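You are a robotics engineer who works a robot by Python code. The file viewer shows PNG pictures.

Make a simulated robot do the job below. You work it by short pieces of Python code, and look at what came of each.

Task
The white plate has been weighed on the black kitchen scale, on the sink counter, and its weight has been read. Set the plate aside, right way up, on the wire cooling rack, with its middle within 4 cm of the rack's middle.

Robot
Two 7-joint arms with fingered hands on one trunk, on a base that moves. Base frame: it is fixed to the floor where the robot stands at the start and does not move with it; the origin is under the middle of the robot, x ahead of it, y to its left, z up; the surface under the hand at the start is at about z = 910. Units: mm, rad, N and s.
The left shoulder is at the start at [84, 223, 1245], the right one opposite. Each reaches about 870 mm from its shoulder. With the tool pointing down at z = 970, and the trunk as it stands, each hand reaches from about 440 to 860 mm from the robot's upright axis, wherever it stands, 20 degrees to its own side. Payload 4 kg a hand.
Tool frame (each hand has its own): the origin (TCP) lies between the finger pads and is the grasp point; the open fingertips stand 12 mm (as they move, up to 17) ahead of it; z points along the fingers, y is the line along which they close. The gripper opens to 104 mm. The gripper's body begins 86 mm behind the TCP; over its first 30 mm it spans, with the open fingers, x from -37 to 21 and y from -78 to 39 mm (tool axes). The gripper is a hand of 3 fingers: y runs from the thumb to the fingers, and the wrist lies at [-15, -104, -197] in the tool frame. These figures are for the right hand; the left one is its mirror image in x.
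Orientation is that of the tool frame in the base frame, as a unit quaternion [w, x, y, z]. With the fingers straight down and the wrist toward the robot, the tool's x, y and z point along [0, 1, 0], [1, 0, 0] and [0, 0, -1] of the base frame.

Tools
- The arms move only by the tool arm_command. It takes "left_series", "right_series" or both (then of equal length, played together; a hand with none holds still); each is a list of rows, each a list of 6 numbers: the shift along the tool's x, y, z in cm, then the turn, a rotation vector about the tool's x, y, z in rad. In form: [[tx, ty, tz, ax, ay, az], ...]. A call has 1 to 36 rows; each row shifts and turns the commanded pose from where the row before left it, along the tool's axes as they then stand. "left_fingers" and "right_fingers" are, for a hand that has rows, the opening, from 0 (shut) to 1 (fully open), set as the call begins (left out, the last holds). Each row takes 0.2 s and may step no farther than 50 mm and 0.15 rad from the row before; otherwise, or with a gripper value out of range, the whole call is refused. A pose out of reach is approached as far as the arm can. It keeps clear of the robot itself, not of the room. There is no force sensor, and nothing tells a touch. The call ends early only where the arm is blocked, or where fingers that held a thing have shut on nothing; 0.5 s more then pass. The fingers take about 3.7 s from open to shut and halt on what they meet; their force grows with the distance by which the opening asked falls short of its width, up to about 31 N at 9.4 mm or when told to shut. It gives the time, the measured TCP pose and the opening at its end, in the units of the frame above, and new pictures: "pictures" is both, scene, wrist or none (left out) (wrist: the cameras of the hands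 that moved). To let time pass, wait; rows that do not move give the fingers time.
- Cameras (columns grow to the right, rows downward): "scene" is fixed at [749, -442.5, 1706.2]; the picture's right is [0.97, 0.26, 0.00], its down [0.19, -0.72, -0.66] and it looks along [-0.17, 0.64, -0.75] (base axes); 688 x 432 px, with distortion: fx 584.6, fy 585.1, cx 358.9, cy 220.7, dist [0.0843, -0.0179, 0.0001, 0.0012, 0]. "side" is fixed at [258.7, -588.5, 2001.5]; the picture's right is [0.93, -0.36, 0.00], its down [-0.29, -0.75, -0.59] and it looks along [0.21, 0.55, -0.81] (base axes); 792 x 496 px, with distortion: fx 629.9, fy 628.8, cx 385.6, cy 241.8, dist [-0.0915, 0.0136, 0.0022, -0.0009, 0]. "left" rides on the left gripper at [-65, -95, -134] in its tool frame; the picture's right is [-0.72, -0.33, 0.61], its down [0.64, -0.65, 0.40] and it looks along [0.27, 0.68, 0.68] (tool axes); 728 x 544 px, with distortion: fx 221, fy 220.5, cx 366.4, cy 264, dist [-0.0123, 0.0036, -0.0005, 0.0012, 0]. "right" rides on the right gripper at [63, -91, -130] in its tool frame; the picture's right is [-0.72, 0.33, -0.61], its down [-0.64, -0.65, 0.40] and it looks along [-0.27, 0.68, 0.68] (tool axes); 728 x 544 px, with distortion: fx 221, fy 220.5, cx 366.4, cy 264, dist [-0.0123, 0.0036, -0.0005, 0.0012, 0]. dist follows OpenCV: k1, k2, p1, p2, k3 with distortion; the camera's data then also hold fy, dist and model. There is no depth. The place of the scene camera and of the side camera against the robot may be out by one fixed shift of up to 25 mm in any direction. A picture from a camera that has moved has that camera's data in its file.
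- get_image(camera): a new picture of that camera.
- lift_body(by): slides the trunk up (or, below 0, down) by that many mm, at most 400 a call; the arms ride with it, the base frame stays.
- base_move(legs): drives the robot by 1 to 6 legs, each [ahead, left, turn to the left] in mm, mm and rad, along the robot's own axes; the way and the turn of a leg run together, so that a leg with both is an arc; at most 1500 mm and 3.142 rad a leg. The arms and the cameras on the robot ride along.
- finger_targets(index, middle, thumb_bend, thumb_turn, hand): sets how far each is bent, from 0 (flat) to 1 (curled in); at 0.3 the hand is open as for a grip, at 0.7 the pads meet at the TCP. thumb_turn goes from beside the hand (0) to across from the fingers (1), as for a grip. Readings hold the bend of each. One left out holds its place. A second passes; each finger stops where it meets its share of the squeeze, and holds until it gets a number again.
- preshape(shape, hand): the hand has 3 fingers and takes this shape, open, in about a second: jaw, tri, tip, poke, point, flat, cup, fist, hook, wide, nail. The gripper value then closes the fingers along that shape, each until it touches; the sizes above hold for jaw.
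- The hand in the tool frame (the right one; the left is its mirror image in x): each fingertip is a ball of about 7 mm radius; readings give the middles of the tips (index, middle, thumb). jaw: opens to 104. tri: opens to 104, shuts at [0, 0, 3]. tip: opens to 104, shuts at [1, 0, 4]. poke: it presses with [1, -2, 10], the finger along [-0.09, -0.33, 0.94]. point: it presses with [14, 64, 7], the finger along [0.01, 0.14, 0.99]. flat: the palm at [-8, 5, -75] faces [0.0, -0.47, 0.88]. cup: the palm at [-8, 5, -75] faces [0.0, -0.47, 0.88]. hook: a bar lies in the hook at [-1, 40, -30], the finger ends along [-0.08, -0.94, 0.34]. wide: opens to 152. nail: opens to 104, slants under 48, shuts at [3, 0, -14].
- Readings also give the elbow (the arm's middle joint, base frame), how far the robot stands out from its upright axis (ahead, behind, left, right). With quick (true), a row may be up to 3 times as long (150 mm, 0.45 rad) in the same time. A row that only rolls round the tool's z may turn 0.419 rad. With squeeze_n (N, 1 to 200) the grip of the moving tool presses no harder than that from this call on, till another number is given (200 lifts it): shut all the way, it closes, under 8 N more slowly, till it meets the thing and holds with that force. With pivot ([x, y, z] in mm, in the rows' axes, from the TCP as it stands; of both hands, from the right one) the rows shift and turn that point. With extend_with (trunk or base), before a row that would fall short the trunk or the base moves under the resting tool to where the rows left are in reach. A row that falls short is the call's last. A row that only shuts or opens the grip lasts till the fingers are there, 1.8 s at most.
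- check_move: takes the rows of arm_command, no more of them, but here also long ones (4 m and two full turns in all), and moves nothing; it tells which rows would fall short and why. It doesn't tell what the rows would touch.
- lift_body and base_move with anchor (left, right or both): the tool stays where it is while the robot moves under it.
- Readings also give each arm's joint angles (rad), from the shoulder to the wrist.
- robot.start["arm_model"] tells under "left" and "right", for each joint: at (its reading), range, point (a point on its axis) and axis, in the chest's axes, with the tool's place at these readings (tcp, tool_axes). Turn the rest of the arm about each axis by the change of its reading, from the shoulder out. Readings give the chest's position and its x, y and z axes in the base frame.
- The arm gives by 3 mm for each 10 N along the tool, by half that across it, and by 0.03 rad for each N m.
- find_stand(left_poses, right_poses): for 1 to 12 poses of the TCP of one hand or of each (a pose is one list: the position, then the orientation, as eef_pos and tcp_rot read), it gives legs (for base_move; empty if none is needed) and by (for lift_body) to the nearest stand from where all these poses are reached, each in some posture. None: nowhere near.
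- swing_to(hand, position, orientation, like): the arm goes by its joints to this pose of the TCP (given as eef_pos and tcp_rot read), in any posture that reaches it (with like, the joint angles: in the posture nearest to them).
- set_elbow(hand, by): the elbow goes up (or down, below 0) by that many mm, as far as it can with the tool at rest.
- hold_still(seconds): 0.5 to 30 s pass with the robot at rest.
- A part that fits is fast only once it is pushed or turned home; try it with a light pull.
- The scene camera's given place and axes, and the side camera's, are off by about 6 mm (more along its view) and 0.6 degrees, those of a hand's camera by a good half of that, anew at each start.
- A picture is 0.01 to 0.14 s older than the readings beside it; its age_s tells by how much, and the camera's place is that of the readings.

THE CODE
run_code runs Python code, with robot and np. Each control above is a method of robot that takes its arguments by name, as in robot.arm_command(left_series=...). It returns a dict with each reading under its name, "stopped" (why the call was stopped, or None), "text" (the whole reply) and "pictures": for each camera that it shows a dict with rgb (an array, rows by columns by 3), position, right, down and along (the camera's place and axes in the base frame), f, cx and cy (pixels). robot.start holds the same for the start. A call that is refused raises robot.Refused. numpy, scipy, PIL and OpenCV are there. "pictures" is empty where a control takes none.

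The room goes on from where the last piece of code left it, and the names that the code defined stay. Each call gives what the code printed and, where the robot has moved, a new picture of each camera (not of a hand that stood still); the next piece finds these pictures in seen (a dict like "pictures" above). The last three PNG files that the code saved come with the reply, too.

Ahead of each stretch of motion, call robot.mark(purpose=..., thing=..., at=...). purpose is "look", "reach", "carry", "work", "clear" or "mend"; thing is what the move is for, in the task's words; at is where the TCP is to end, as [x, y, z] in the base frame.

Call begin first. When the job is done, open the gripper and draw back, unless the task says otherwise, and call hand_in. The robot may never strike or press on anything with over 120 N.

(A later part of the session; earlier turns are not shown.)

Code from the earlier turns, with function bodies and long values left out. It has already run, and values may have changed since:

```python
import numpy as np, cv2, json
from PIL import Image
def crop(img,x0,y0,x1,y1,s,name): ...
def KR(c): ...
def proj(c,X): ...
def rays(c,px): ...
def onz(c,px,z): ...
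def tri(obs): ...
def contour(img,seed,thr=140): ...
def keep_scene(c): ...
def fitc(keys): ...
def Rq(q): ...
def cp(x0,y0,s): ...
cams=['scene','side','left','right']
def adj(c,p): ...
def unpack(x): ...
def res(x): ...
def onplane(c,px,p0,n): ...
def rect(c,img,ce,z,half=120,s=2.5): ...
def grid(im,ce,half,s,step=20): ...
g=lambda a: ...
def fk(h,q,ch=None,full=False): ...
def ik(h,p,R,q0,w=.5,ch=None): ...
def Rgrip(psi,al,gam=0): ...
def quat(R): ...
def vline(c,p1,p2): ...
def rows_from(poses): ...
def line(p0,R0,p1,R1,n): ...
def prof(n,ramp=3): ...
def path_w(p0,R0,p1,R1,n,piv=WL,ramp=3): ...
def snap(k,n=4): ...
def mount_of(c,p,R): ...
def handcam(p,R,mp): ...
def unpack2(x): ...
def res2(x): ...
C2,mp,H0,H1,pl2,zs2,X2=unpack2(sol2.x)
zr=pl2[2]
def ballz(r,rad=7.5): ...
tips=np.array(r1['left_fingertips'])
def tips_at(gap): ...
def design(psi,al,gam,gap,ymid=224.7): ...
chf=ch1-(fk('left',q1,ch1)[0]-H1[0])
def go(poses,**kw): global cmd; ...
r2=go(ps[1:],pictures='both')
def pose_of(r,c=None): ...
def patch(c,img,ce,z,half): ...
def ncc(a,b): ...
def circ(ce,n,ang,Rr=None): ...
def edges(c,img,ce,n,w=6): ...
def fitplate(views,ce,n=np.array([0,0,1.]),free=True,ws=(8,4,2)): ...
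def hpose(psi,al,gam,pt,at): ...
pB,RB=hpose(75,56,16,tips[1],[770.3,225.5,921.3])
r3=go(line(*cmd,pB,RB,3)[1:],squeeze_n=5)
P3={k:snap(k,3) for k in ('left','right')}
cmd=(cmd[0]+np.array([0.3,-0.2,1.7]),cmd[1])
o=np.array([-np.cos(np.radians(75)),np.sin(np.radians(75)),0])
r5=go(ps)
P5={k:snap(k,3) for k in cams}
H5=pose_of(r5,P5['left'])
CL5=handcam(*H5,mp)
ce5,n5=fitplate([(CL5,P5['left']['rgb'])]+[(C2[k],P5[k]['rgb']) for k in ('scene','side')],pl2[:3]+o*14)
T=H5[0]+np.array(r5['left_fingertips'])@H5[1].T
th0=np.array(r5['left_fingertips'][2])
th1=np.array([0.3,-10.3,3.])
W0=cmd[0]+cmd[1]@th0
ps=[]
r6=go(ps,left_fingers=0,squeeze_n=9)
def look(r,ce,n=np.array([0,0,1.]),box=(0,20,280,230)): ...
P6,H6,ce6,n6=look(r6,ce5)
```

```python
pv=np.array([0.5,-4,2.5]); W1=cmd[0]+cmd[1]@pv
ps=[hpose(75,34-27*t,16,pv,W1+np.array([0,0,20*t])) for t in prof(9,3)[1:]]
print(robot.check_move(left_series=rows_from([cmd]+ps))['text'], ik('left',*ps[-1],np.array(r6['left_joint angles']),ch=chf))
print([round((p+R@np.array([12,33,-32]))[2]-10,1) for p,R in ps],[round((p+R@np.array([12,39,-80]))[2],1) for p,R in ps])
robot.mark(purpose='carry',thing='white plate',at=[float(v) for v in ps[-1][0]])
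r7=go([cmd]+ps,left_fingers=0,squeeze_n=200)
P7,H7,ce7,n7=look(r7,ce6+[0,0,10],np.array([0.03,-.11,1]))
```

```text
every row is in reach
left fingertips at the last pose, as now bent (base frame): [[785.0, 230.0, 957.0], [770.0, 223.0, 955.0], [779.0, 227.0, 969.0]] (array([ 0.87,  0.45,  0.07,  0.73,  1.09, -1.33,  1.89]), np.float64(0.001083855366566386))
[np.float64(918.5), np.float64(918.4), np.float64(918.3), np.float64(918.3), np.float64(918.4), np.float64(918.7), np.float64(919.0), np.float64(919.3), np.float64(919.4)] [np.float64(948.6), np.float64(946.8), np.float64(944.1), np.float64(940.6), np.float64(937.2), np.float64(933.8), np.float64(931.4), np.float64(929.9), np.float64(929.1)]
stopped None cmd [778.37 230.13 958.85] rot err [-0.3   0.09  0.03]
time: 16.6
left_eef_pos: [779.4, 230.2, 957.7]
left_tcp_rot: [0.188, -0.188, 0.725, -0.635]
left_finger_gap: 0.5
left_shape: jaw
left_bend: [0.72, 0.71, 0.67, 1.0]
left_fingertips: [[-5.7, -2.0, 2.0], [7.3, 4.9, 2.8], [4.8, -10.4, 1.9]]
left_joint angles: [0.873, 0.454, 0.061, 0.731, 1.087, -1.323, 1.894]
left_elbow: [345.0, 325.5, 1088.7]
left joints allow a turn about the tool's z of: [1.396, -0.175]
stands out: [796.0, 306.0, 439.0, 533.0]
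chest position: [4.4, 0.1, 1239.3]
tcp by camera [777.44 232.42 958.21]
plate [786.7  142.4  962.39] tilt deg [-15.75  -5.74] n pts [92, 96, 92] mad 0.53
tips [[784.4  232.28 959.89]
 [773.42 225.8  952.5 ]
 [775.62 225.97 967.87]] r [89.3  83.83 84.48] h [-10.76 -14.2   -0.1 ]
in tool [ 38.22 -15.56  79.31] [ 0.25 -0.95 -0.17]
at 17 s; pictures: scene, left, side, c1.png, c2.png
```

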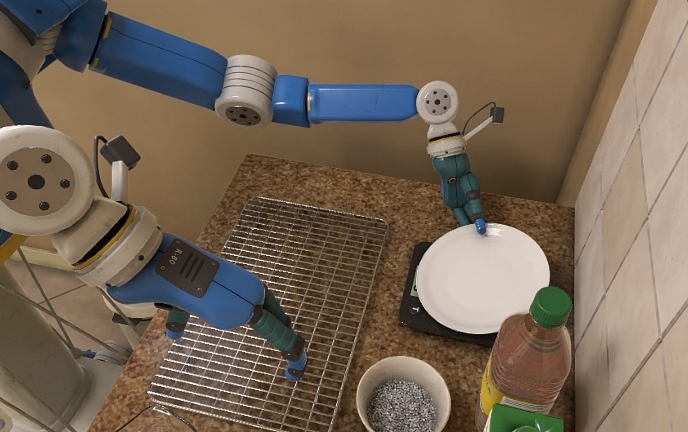

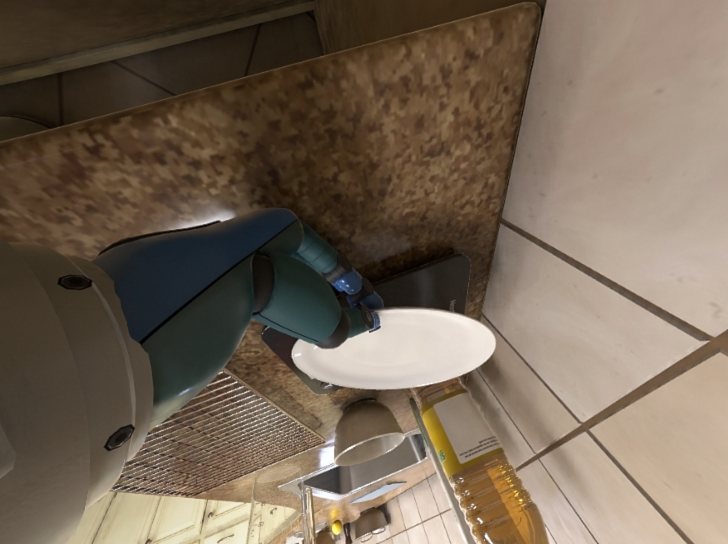

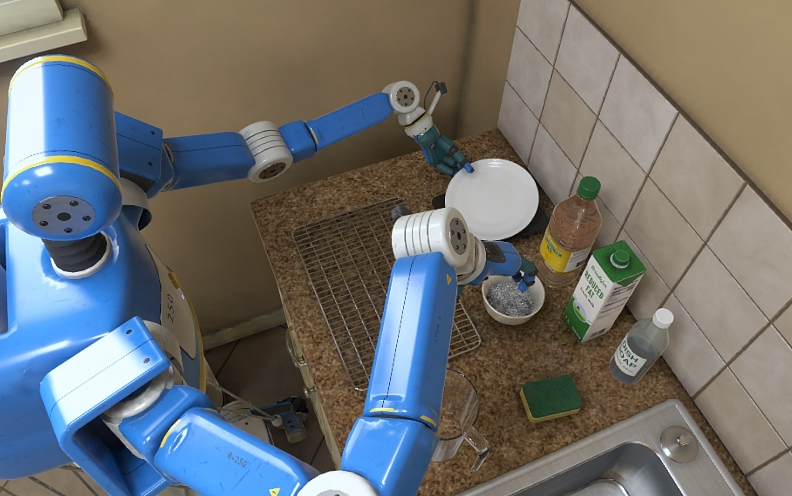

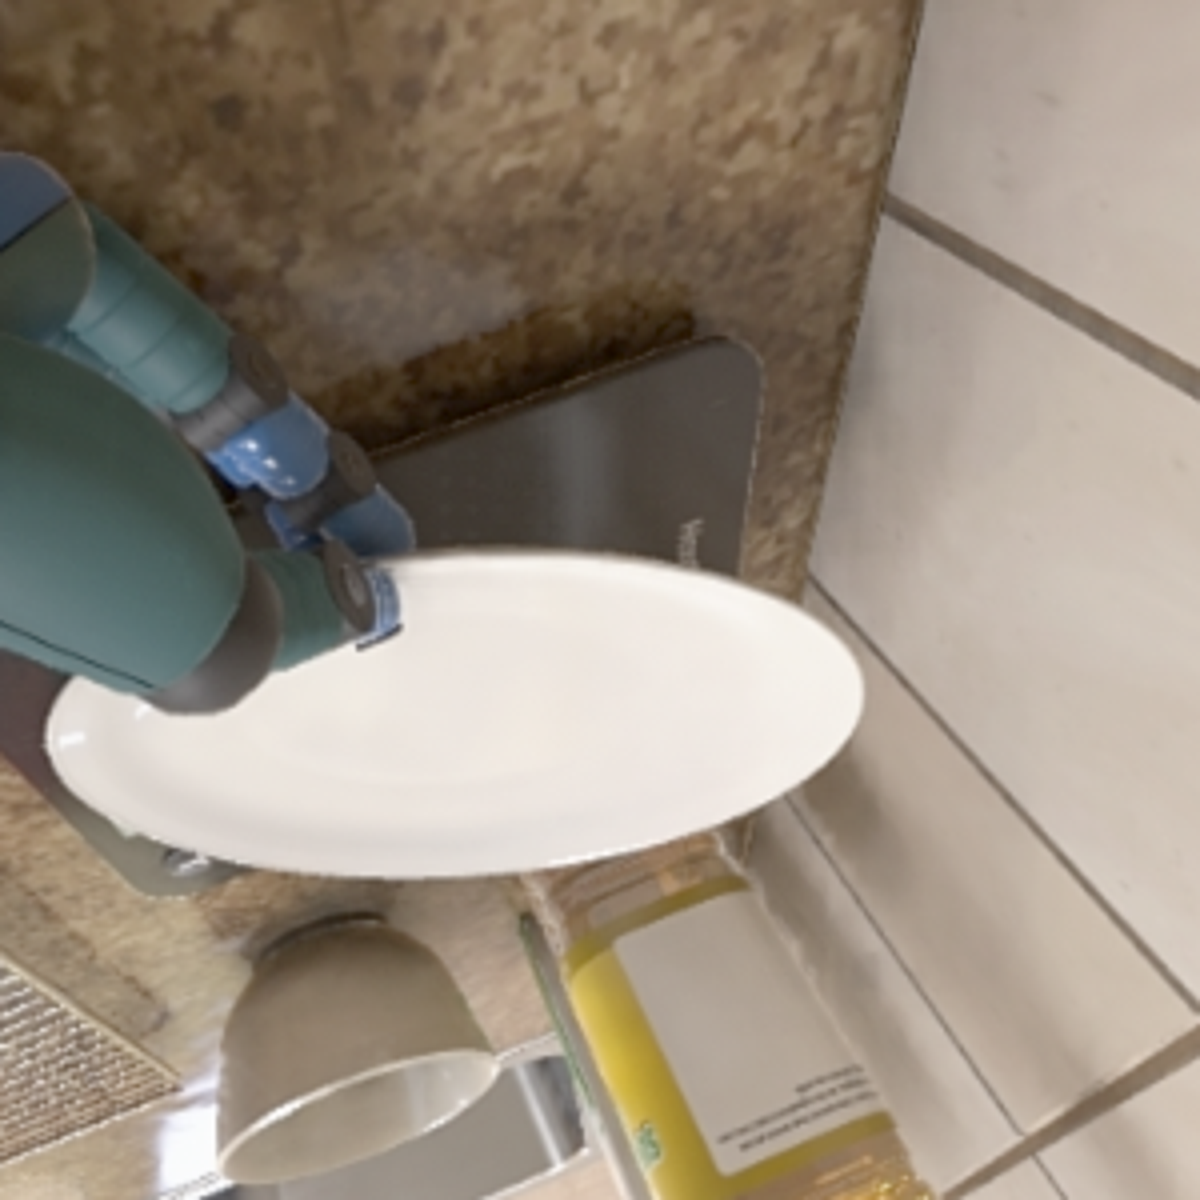

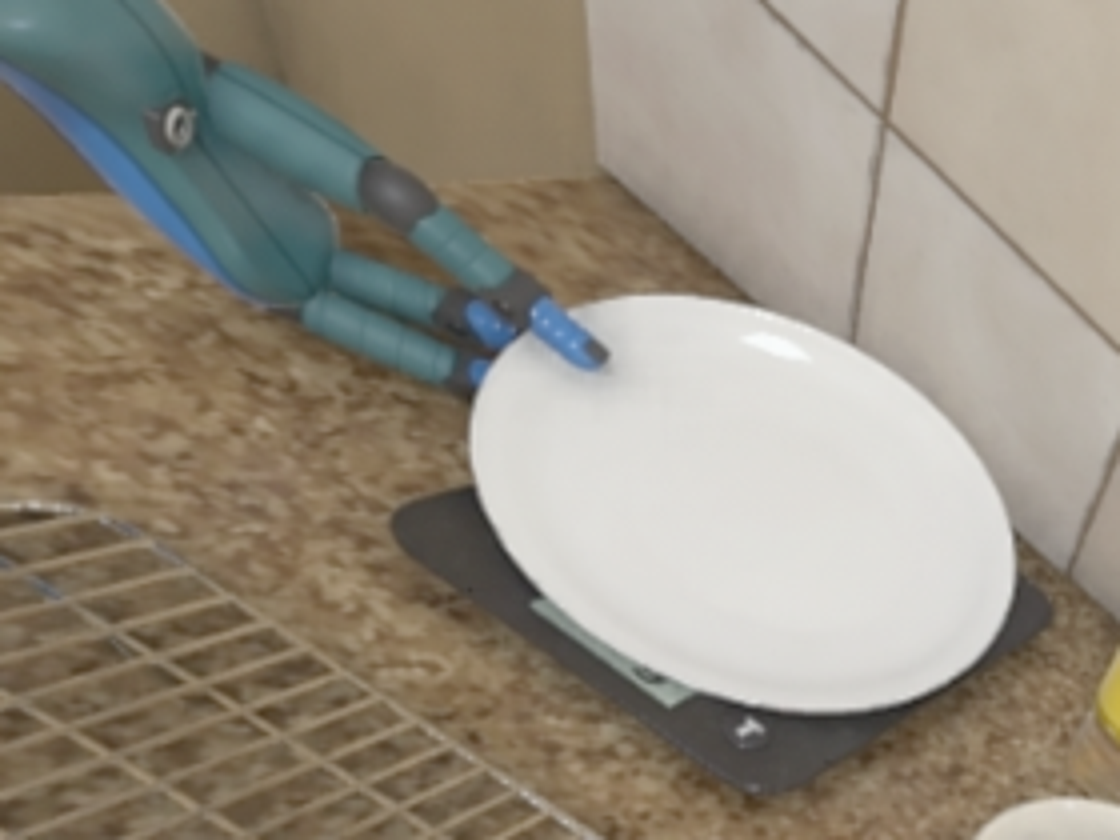

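```python
A={k:snap(k,8) for k in cams}
t=[]
for k in ('scene','right'):
    t.append(np.hstack([np.clip(255*(np.clip(rect(C2[k],im,(705,125),zs2[1],60,5),0,255)/255)**.7,0,255).astype(np.uint8) for im in (A[k]['rgb'],P6[k]['rgb'])]))
Image.fromarray(np.vstack(t)).save('c1.png')
crop(g(A['left']['rgb']),300,240,420,360,9,'c2.png')
crop(g(A['right']['rgb']),70,60,190,150,10,'c3.png')
```

```text
at 17 s; pictures: c1.png, c2.png, c3.png
```

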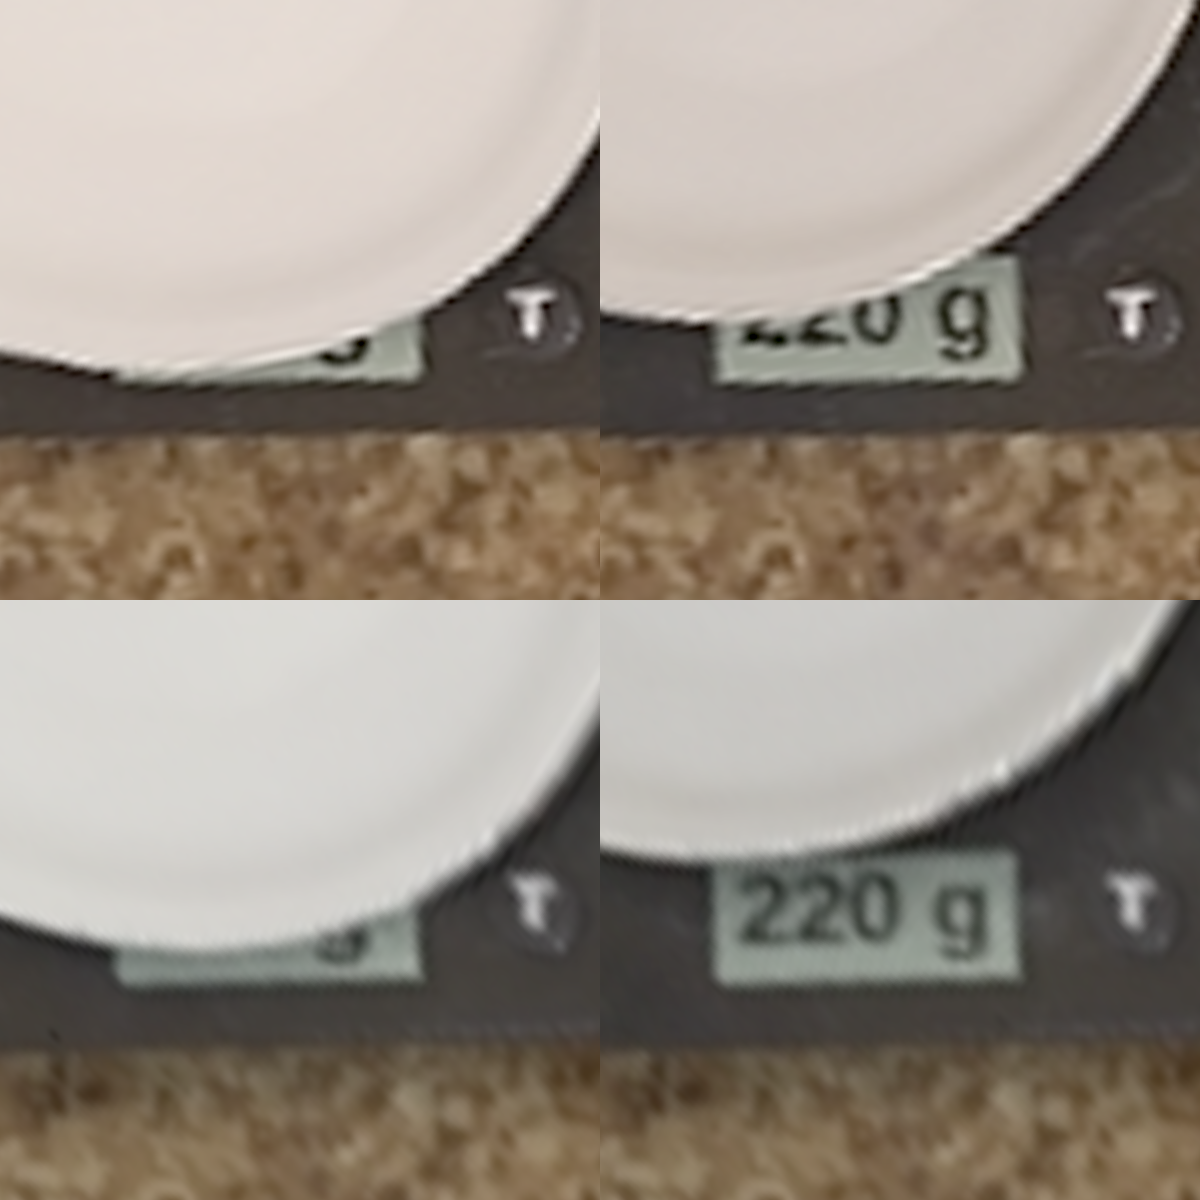

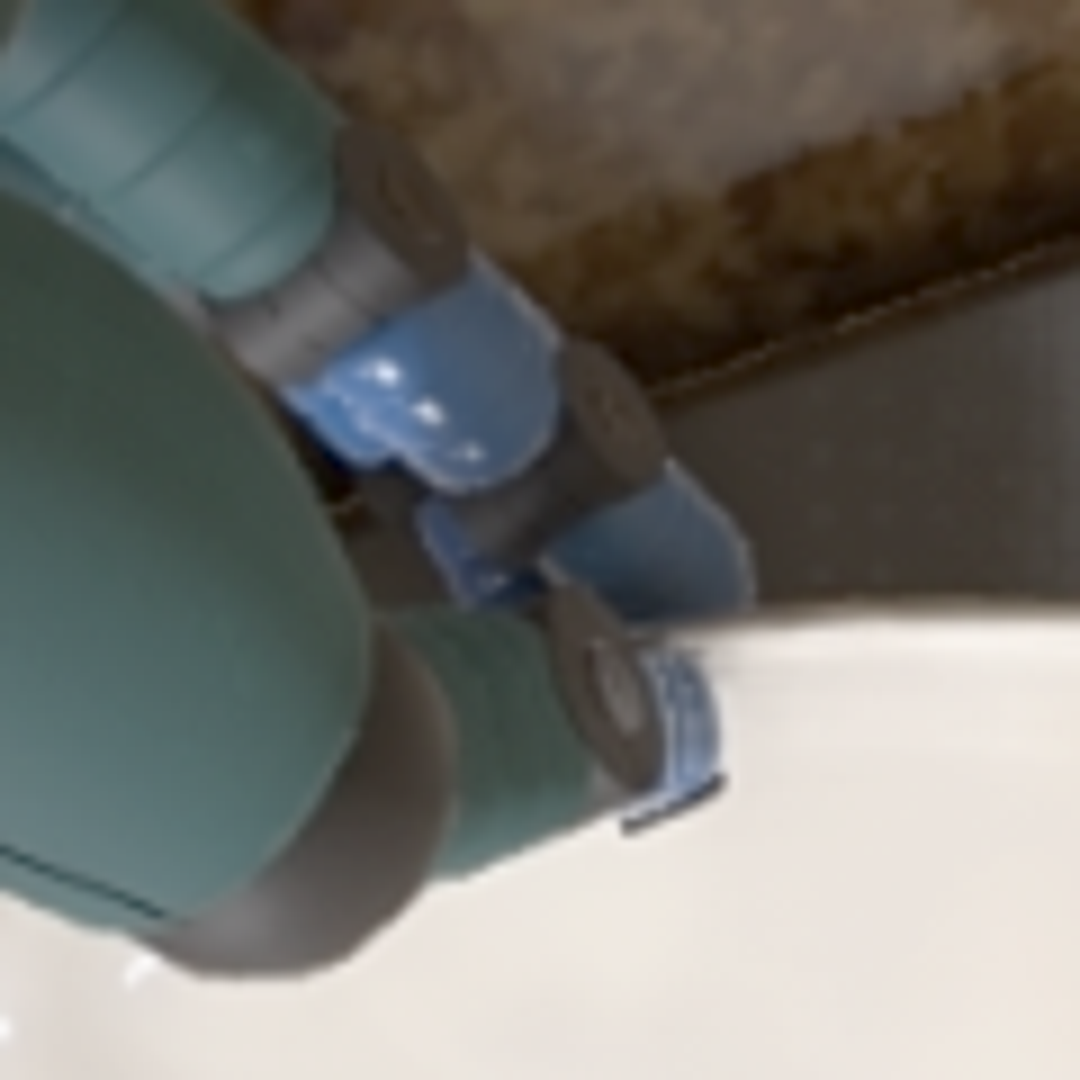

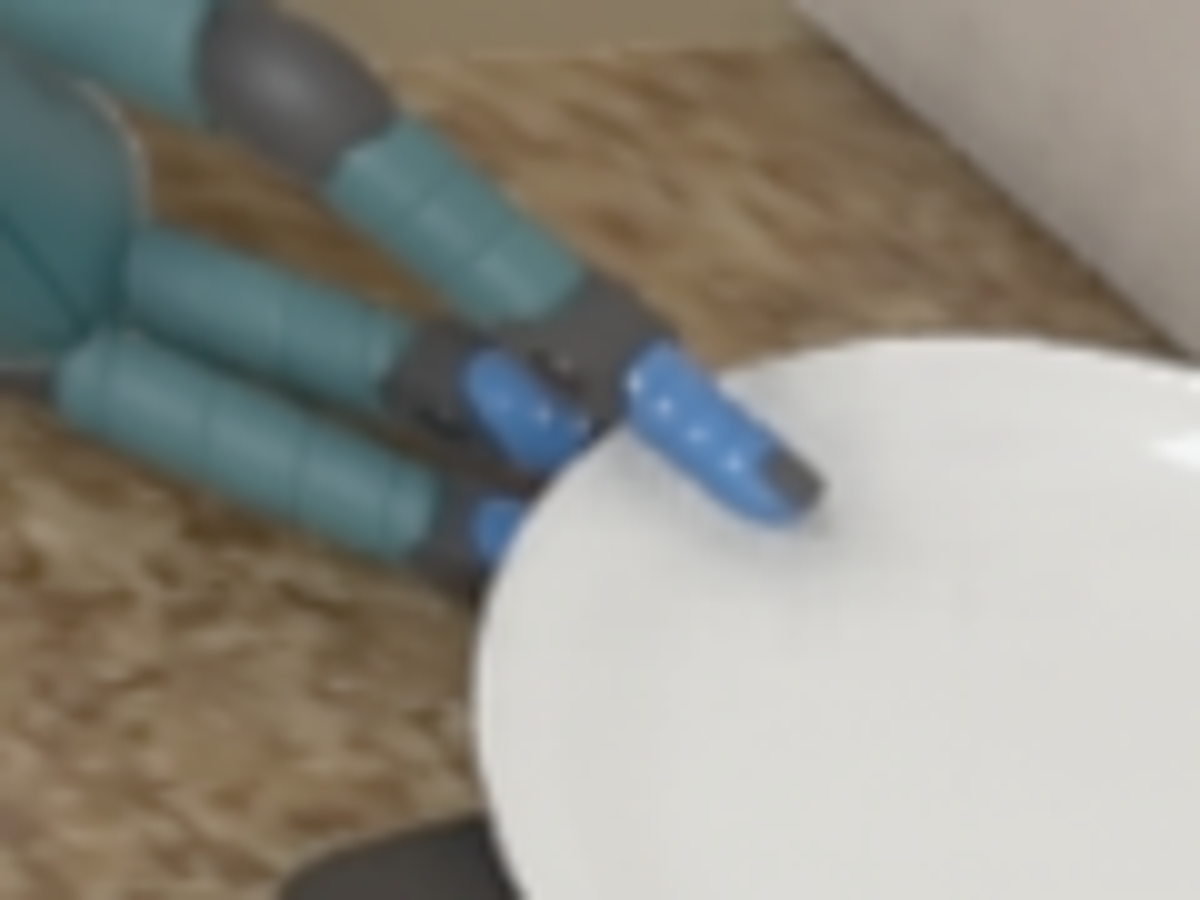

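```python
W2=cmd[0]+cmd[1]@pv; W3=W1+np.array([-5,24,-.7])
ps=[hpose(75,7+37*t,16,pv,W2+(W3-W2)*t) for t in prof(11,3)[1:]]
print(robot.check_move(left_series=rows_from([cmd]+ps))['text'])
robot.mark(purpose='mend',thing='white plate',at=[float(v) for v in ps[-1][0]])
r8=go(ps,left_fingers=0,squeeze_n=9)
P8,H8,ce8,n8=look(r8,np.array([792,168,948.]))
```

```text
every row is in reach
left fingertips at the last pose, as now bent (base frame): [[779.0, 256.0, 942.0], [766.0, 254.0, 933.0], [772.0, 246.0, 946.0]]
stopped None cmd [772.96 255.68 940.69] rot err [-0.18 -0.04  0.16]
time: 19.1
left_eef_pos: [772.9, 255.5, 941.4]
left_tcp_rot: [0.178, -0.172, 0.897, -0.365]
left_finger_gap: 0.5
left_shape: jaw
left_bend: [0.7, 0.71, 0.67, 1.0]
left_fingertips: [[-7.2, 2.8, 4.1], [10.2, 3.1, 3.0], [-1.2, -10.7, 1.8]]
left_joint angles: [0.988, 0.487, -0.271, 0.808, 0.677, -1.473, 2.135]
left_elbow: [368.9, 314.3, 1120.0]
left joints allow a turn about the tool's z of: [1.745, -0.175]
stands out: [801.0, 306.0, 387.0, 534.0]
chest position: [3.9, -0.5, 1239.3]
tcp by camera [772.43 255.93 941.53]
plate [777.61 163.98 947.67] tilt deg [-0.08 -0.37] n pts [95, 111, 97] mad 0.32
tips [[780.31 258.33 938.11]
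 [764.5  251.55 935.25]
 [776.43 247.96 948.16]] r [94.32 88.46 83.99] h [-10.17 -12.95  -0.04]
in tool [ 34.73 -67.17  52.55] [-0.19 -0.72 -0.67]
at 19 s; pictures: scene, left, side, c1.png, c2.png
```

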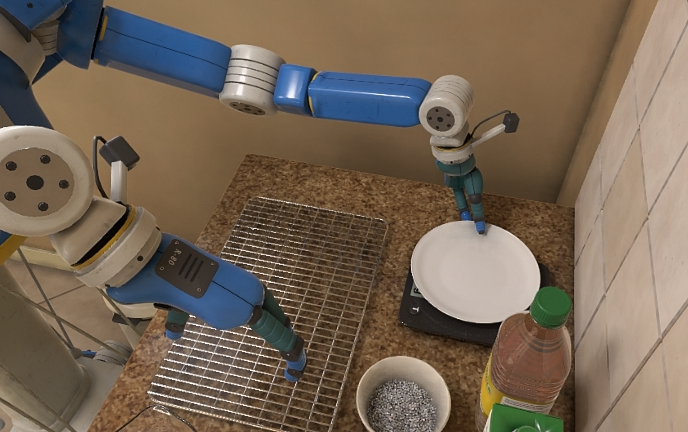

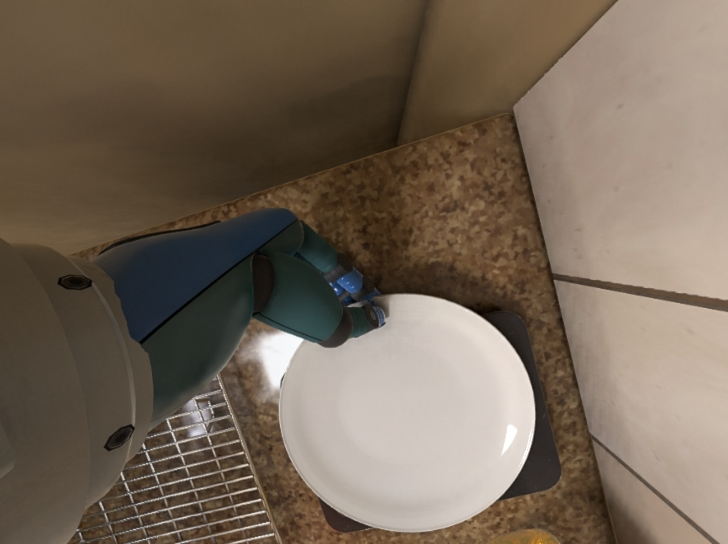

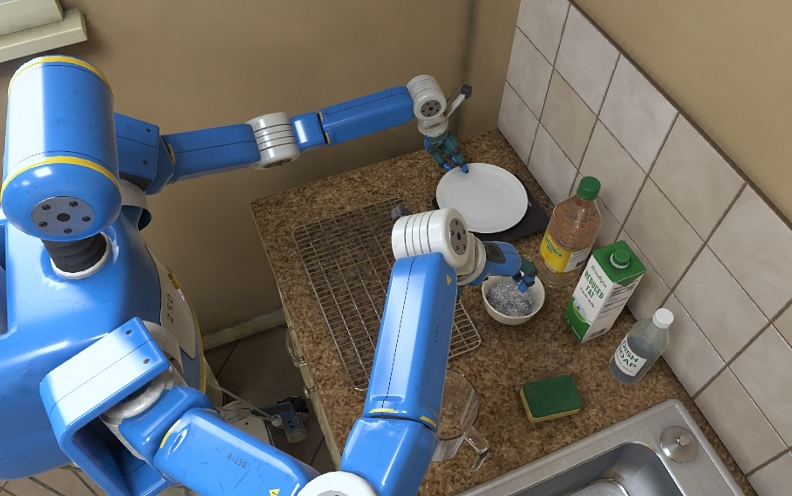

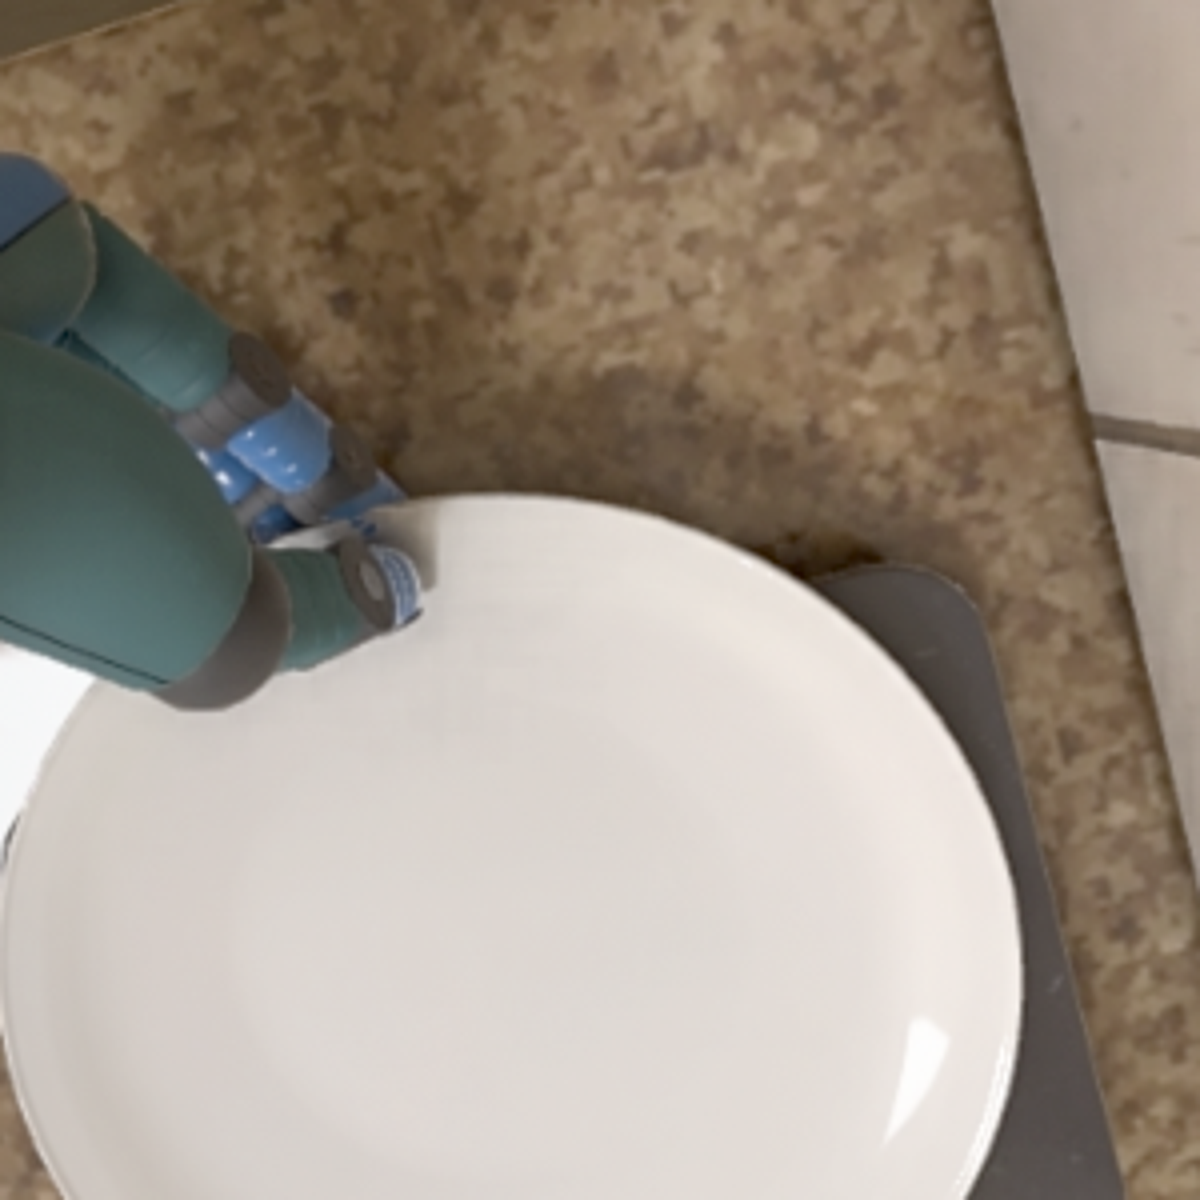

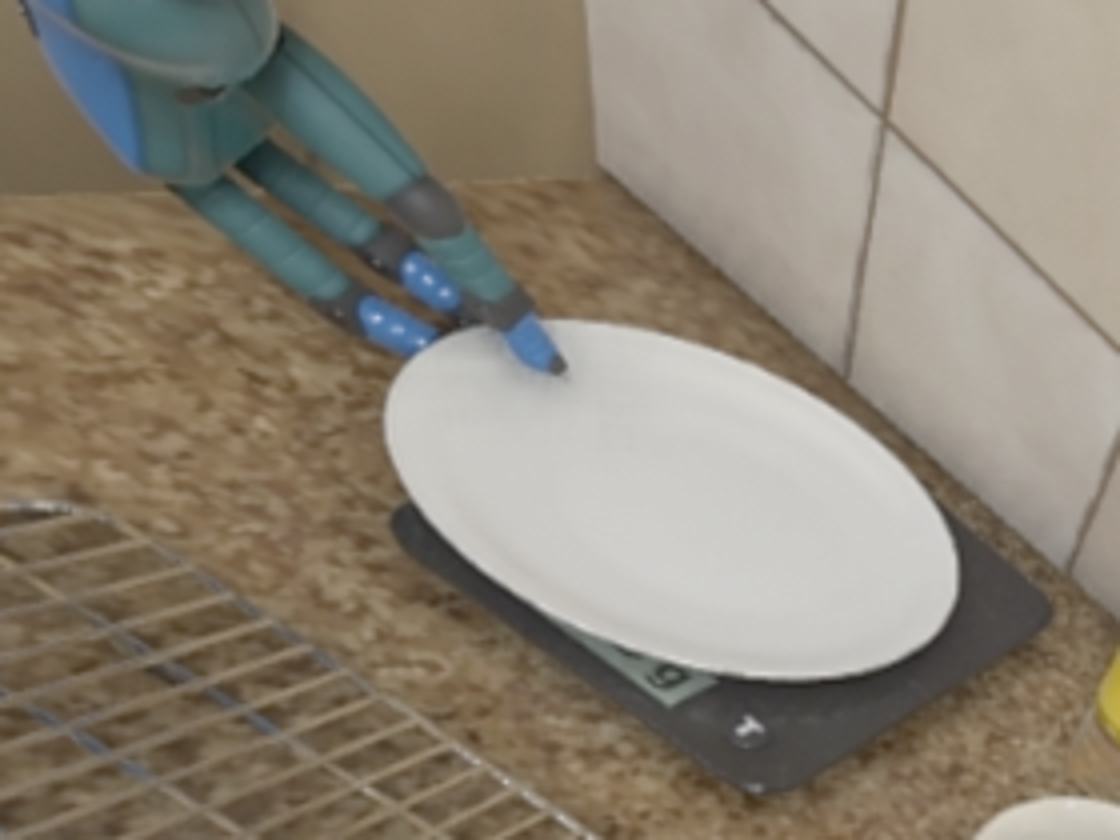

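```python
pc=ce8[:2].copy(); q8=np.array(r8['left_joint angles'])
t13,_,_=tips_at(13.5)
def design2(psi,al,gam,rm=74,zm=924.3):
    R=Rgrip(psi,al,gam); o=np.array([-np.cos(np.radians(psi)),np.sin(np.radians(psi))])
    rs=np.arange(40,100,.05); d=np.abs(np.linalg.norm(rs[:,None]*o+(R@t13[1])[:2],axis=1)-rm)
    return np.r_[pc+rs[np.argmin(d)]*o,zm-(R@t13[1])[2]],R
for psi in (70,74,78):
    p,R=design2(psi,44,6); q,e=ik('left',p,R,q8,ch=chf); T=p+t13@R.T
    q2,e2=ik('left',p+[0,0,30],Rgrip(psi,0,6),q,ch=chf); q3,e3=ik('left',p+[0,0,15],Rgrip(psi,20,6),q,ch=chf)
    print(psi,p,T,np.linalg.norm(T[:,:2]-pc,axis=1),q,q3,q2,e2,e3,(np.r_[pc,zr-11]-p)@R)
pD,RD=design2(74,44,6)
ps=[cmd]+path_w(*cmd,pD,RD,8,piv=np.zeros(3))
for p,R in ps:
    T=p+t13@R.T; print(np.linalg.norm(T[:,:2]-pc,axis=1),T[:,2]-zr)
print(robot.check_move(left_series=rows_from([cmd]+ps))['text'],pD+np.array(r8['left_fingertips'])@RD.T)
```

```text
70 [754.49 227.5  937.84] [[758.47 236.54 924.98]
 [742.86 229.34 924.3 ]
 [758.27 216.37 946.5 ]] [75.04 74.02 55.84] [ 1.03  0.45 -0.27  0.75  0.72 -1.58  2.12] [ 0.88  0.47 -0.03  0.84  0.95 -1.48  1.98] [ 0.83  0.44  0.17  0.76  1.16 -1.43  1.8 ] 0.0011770406950996877 0.0006350011220537958 [  5.16 -46.15  49.14]
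74 [758.97 228.96 937.84] [[763.58 237.7  924.98]
 [747.5  231.6  924.3 ]
 [761.98 217.59 946.5 ]] [75.04 74.02 55.84] [ 1.08  0.44 -0.28  0.65  0.73 -1.55  2.01] [ 0.96  0.48 -0.04  0.68  0.97 -1.48  1.86] [ 0.94  0.46  0.16  0.53  1.17 -1.44  1.65] 0.001989171949710728 0.0005795698796842089 [  5.16 -46.15  49.14]
78 [763.55 230.1  937.84] [[768.76 238.5  924.98]
 [752.29 233.54 924.3 ]
 [765.75 218.55 946.5 ]] [75.04 74.02 55.84] [ 1.14  0.43 -0.28  0.51  0.73 -1.51  1.89] [ 1.07  0.47 -0.04  0.46  0.98 -1.46  1.69] [ 1.12  0.49  0.19  0.18  1.14 -1.42  1.44] 5.1340435620308655 0.001148437289773967 [  5.16 -46.15  49.14]
[101.36  94.78  80.39] [-19.02 -21.75   1.64]
[101.36  94.78  80.39] [-19.02 -21.75   1.64]
[99.98 93.61 79.07] [-19.2  -21.84   1.5 ]
[97.23 91.32 76.45] [-19.58 -22.01   1.21]
[93.14 87.96 72.57] [-20.14 -22.26   0.78]
[87.8  83.67 67.53] [-20.88 -22.6    0.21]
[82.57 79.6  62.68] [-21.63 -22.93  -0.36]
[78.76 76.73 59.19] [-22.18 -23.17  -0.78]
[76.27 74.9  56.94] [-22.55 -23.33  -1.07]
[75.04 74.02 55.84] [-22.73 -23.41  -1.21]
every row is in reach
left fingertips at the last pose, as now bent (base frame): [[766.0, 231.0, 934.0], [750.0, 226.0, 933.0], [762.0, 221.0, 944.0]] [[766.39 230.62 933.52]
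 [749.73 225.52 932.8 ]
 [762.68 221.05 944.38]]
at 19 s; pictures: scene, side
```

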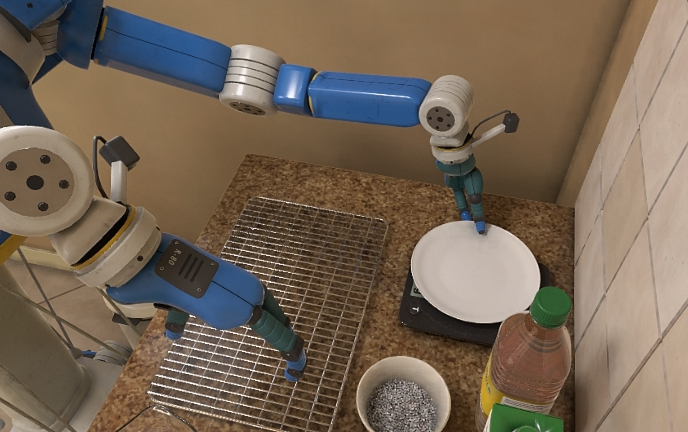

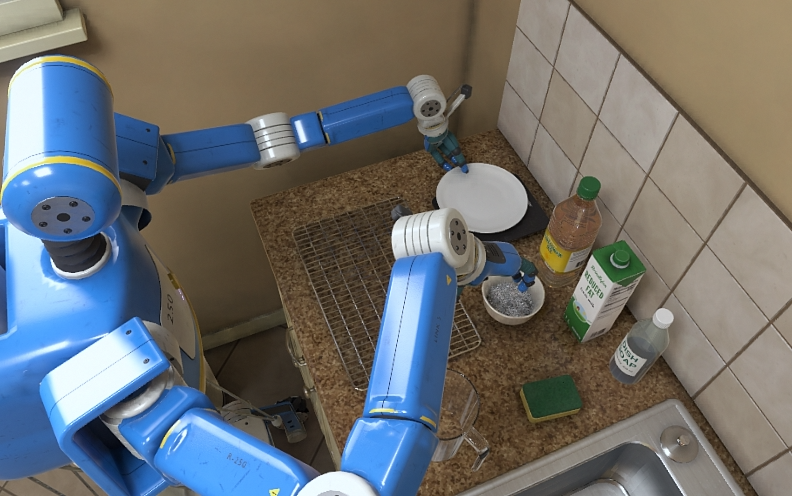

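```python
PSI,GAM=72,7
pD,RD=design2(PSI,44,GAM)
ps=[cmd]+path_w(*cmd,pD,RD,8,piv=np.zeros(3))
robot.mark(purpose='mend',thing='white plate',at=[float(v) for v in pD])
r9=go(ps,left_fingers=0.128)
P9,H9,ce9,n9=look(r9,ce8)
```

```text
stopped None cmd [756.69 228.37 937.97] rot err [-0.18 -0.   -0.07]
time: 22.1
left_eef_pos: [757.4, 228.7, 936.9]
left_tcp_rot: [0.116, -0.168, 0.904, -0.375]
left_finger_gap: 14.1
left_shape: jaw
left_bend: [0.65, 0.65, 0.64, 1.0]
left_fingertips: [[-5.1, 14.3, 4.2], [10.9, 13.0, 3.8], [0.2, -14.9, 2.9]]
left_joint angles: [1.033, 0.45, -0.272, 0.742, 0.712, -1.56, 2.094]
left_elbow: [375.0, 302.1, 1127.8]
left joints allow a turn about the tool's z of: [1.745, -0.175]
stands out: [808.0, 306.0, 371.0, 533.0]
chest position: [3.7, -0.3, 1239.3]
tcp by camera [756.36 228.48 936.82]
plate [777.45 163.65 948.09] tilt deg [-0.15 -0.27] n pts [100, 109, 96] mad 0.38
tips [[759.86 237.37 924.12]
 [745.35 230.51 923.99]
 [760.9  216.79 945.52]] r [75.69 74.09 55.65] h [-24.27 -24.33  -2.77]
in tool [  5.59 -55.52  40.66] [-0.08 -0.72 -0.69]
at 22 s; pictures: scene, left, side, c1.png, c2.png
```

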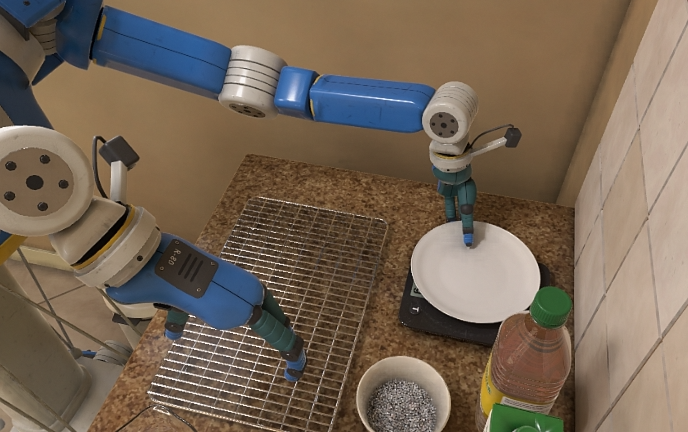

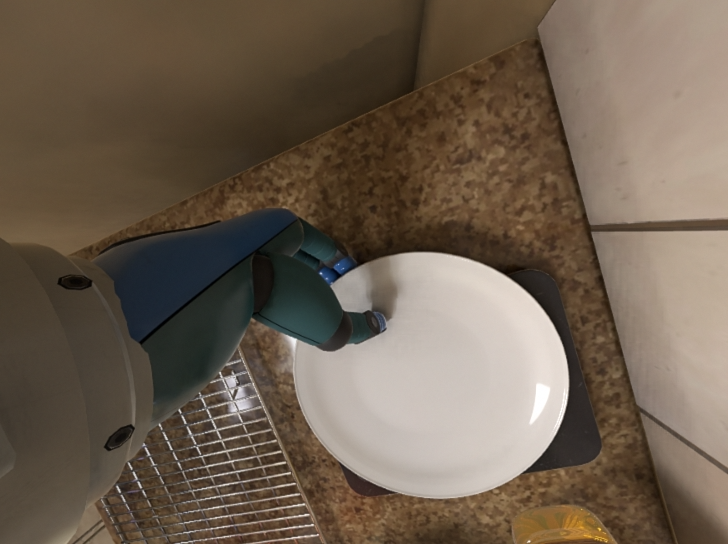

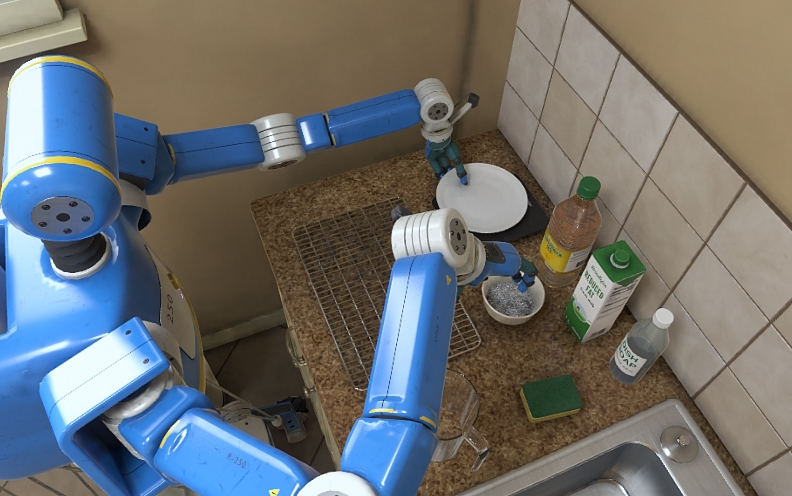

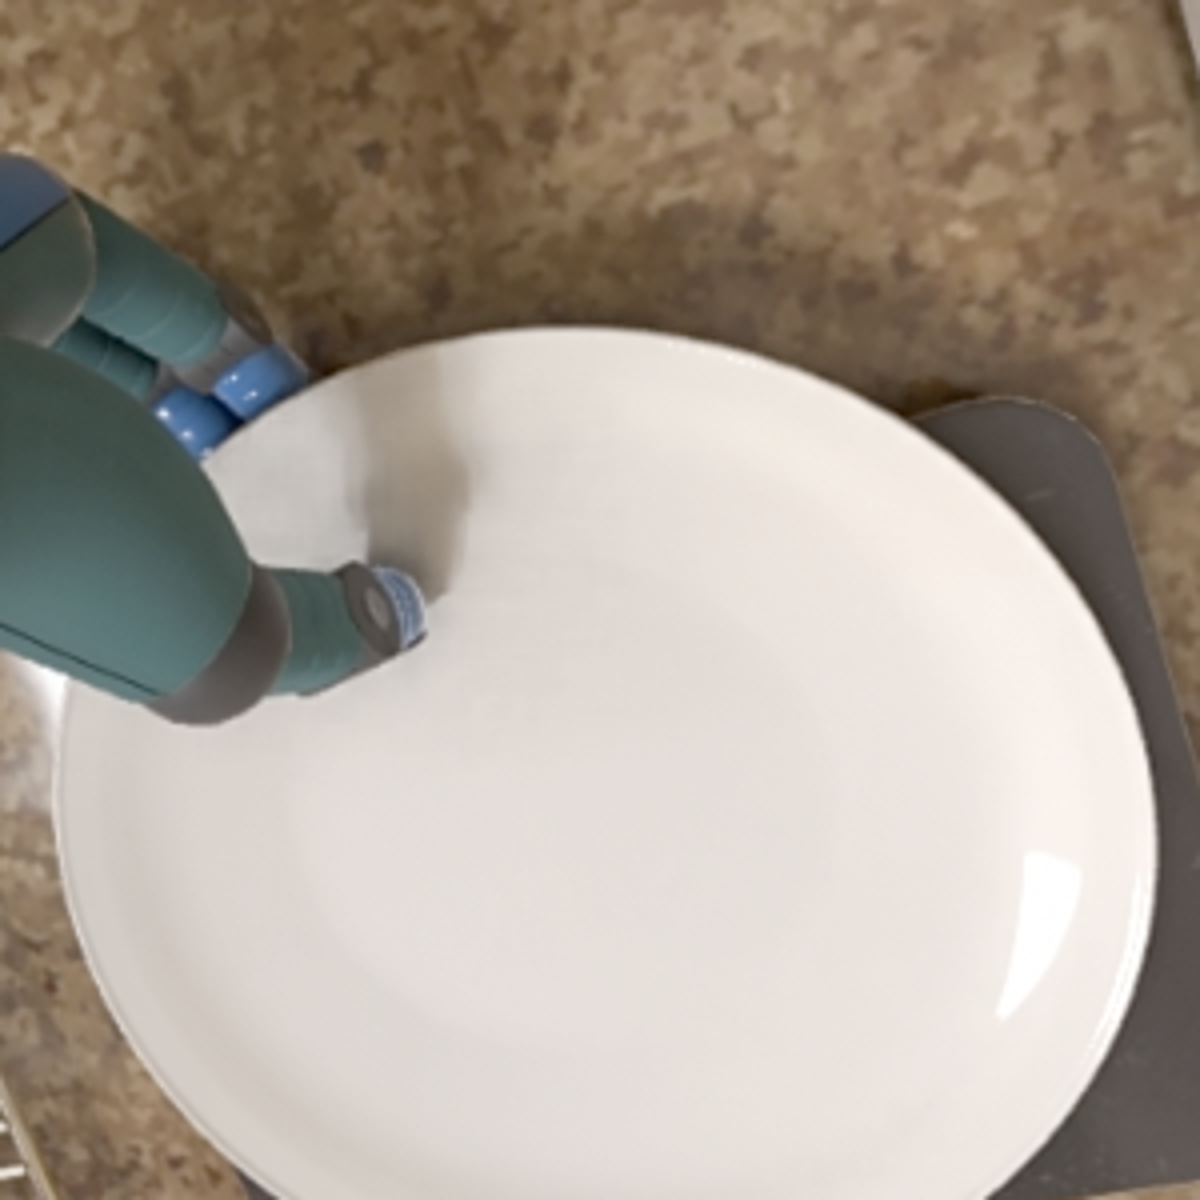

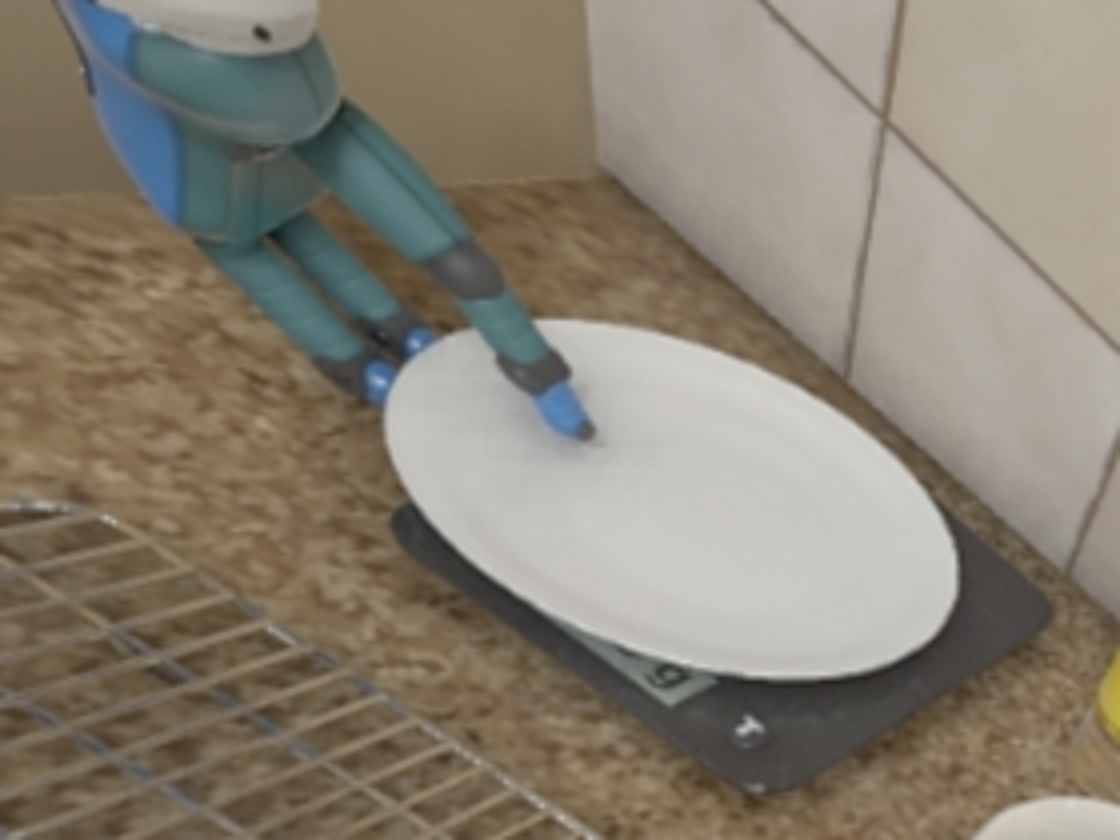

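```python
robot.mark(purpose='reach',thing='white plate',at=[float(v) for v in cmd[0]])
r10=robot.finger_targets(index=0.70,middle=0.70,thumb_bend=0.715,hand='left'); print(r10['left_fingertips'],r10['left_bend'],r10['left_finger_gap'])
pv=np.array([0.5,0,3.]); W4=cmd[0]+cmd[1]@pv
ps=[hpose(PSI,44-42*t,GAM,pv,W4+np.array([0,0,32*t])) for t in prof(12,3)[1:]]
print(robot.check_move(left_series=rows_from([cmd]+ps))['text'])
print([round(float((p+R@np.array([12,37,-32]))[2])-10,1) for p,R in ps],[round(float((p+R@np.array([12,23,-8]))[2])-9,1) for p,R in ps])
robot.mark(purpose='carry',thing='white plate',at=[float(v) for v in ps[-1][0]])
r11=go(ps,squeeze_n=20)
P11,H11,ce11,n11=look(r11,ce9+[0,0,22],np.array([0.04,-.13,1]))
```

```text
[[-6.0, 9.4, 4.7], [10.1, 6.6, 4.6], [0.7, -8.3, 3.1]] [0.67, 0.7, 0.7, 1.0] 3.2
every row is in reach
left fingertips at the last pose, as now bent (base frame): [[764.0, 228.0, 958.0], [749.0, 222.0, 960.0], [757.0, 227.0, 975.0]]
[922.3, 922.0, 921.7, 921.3, 921.0, 920.8, 920.8, 920.9, 921.2, 921.6, 921.9, 922.0] [917.3, 918.2, 919.5, 921.4, 923.3, 925.4, 927.6, 929.9, 932.3, 934.2, 935.5, 936.2]
stopped None cmd [756.42 229.18 967.96] rot err [-0.56 -0.09  0.24]
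time: 26.5
left_eef_pos: [756.1, 230.0, 965.9]
left_tcp_rot: [0.153, -0.154, 0.706, -0.674]
left_finger_gap: 3.4
left_shape: fingers
left_bend: [0.63, 0.66, 0.71, 1.0]
left_fingertips: [[-5.5, 12.1, 6.5], [11.2, 11.8, 5.3], [-0.7, -5.4, 2.1]]
left_joint angles: [0.852, 0.454, 0.138, 0.735, 1.145, -1.428, 1.787]
left_elbow: [342.9, 325.6, 1084.7]
left joints allow a turn about the tool's z of: [2.094, -0.175]
stands out: [775.0, 306.0, 458.0, 533.0]
chest position: [4.5, 0.2, 1239.3]
tcp by camera [756.07 230.84 966.21]
plate [782.55 161.16 970.16] tilt deg [ 7.15 -0.9 ] n pts [100, 104, 103] mad 0.51
tips [[763.69 227.4  953.72]
 [748.06 221.4  953.93]
 [757.67 228.58 971.36]] r [68.02 68.02 71.81] h [-19.69 -21.33  -2.96]
in tool [ 5.34 -7.43 73.69] [-0.11 -0.99  0.02]
at 26 s; pictures: scene, left, side, c1.png, c2.png
```

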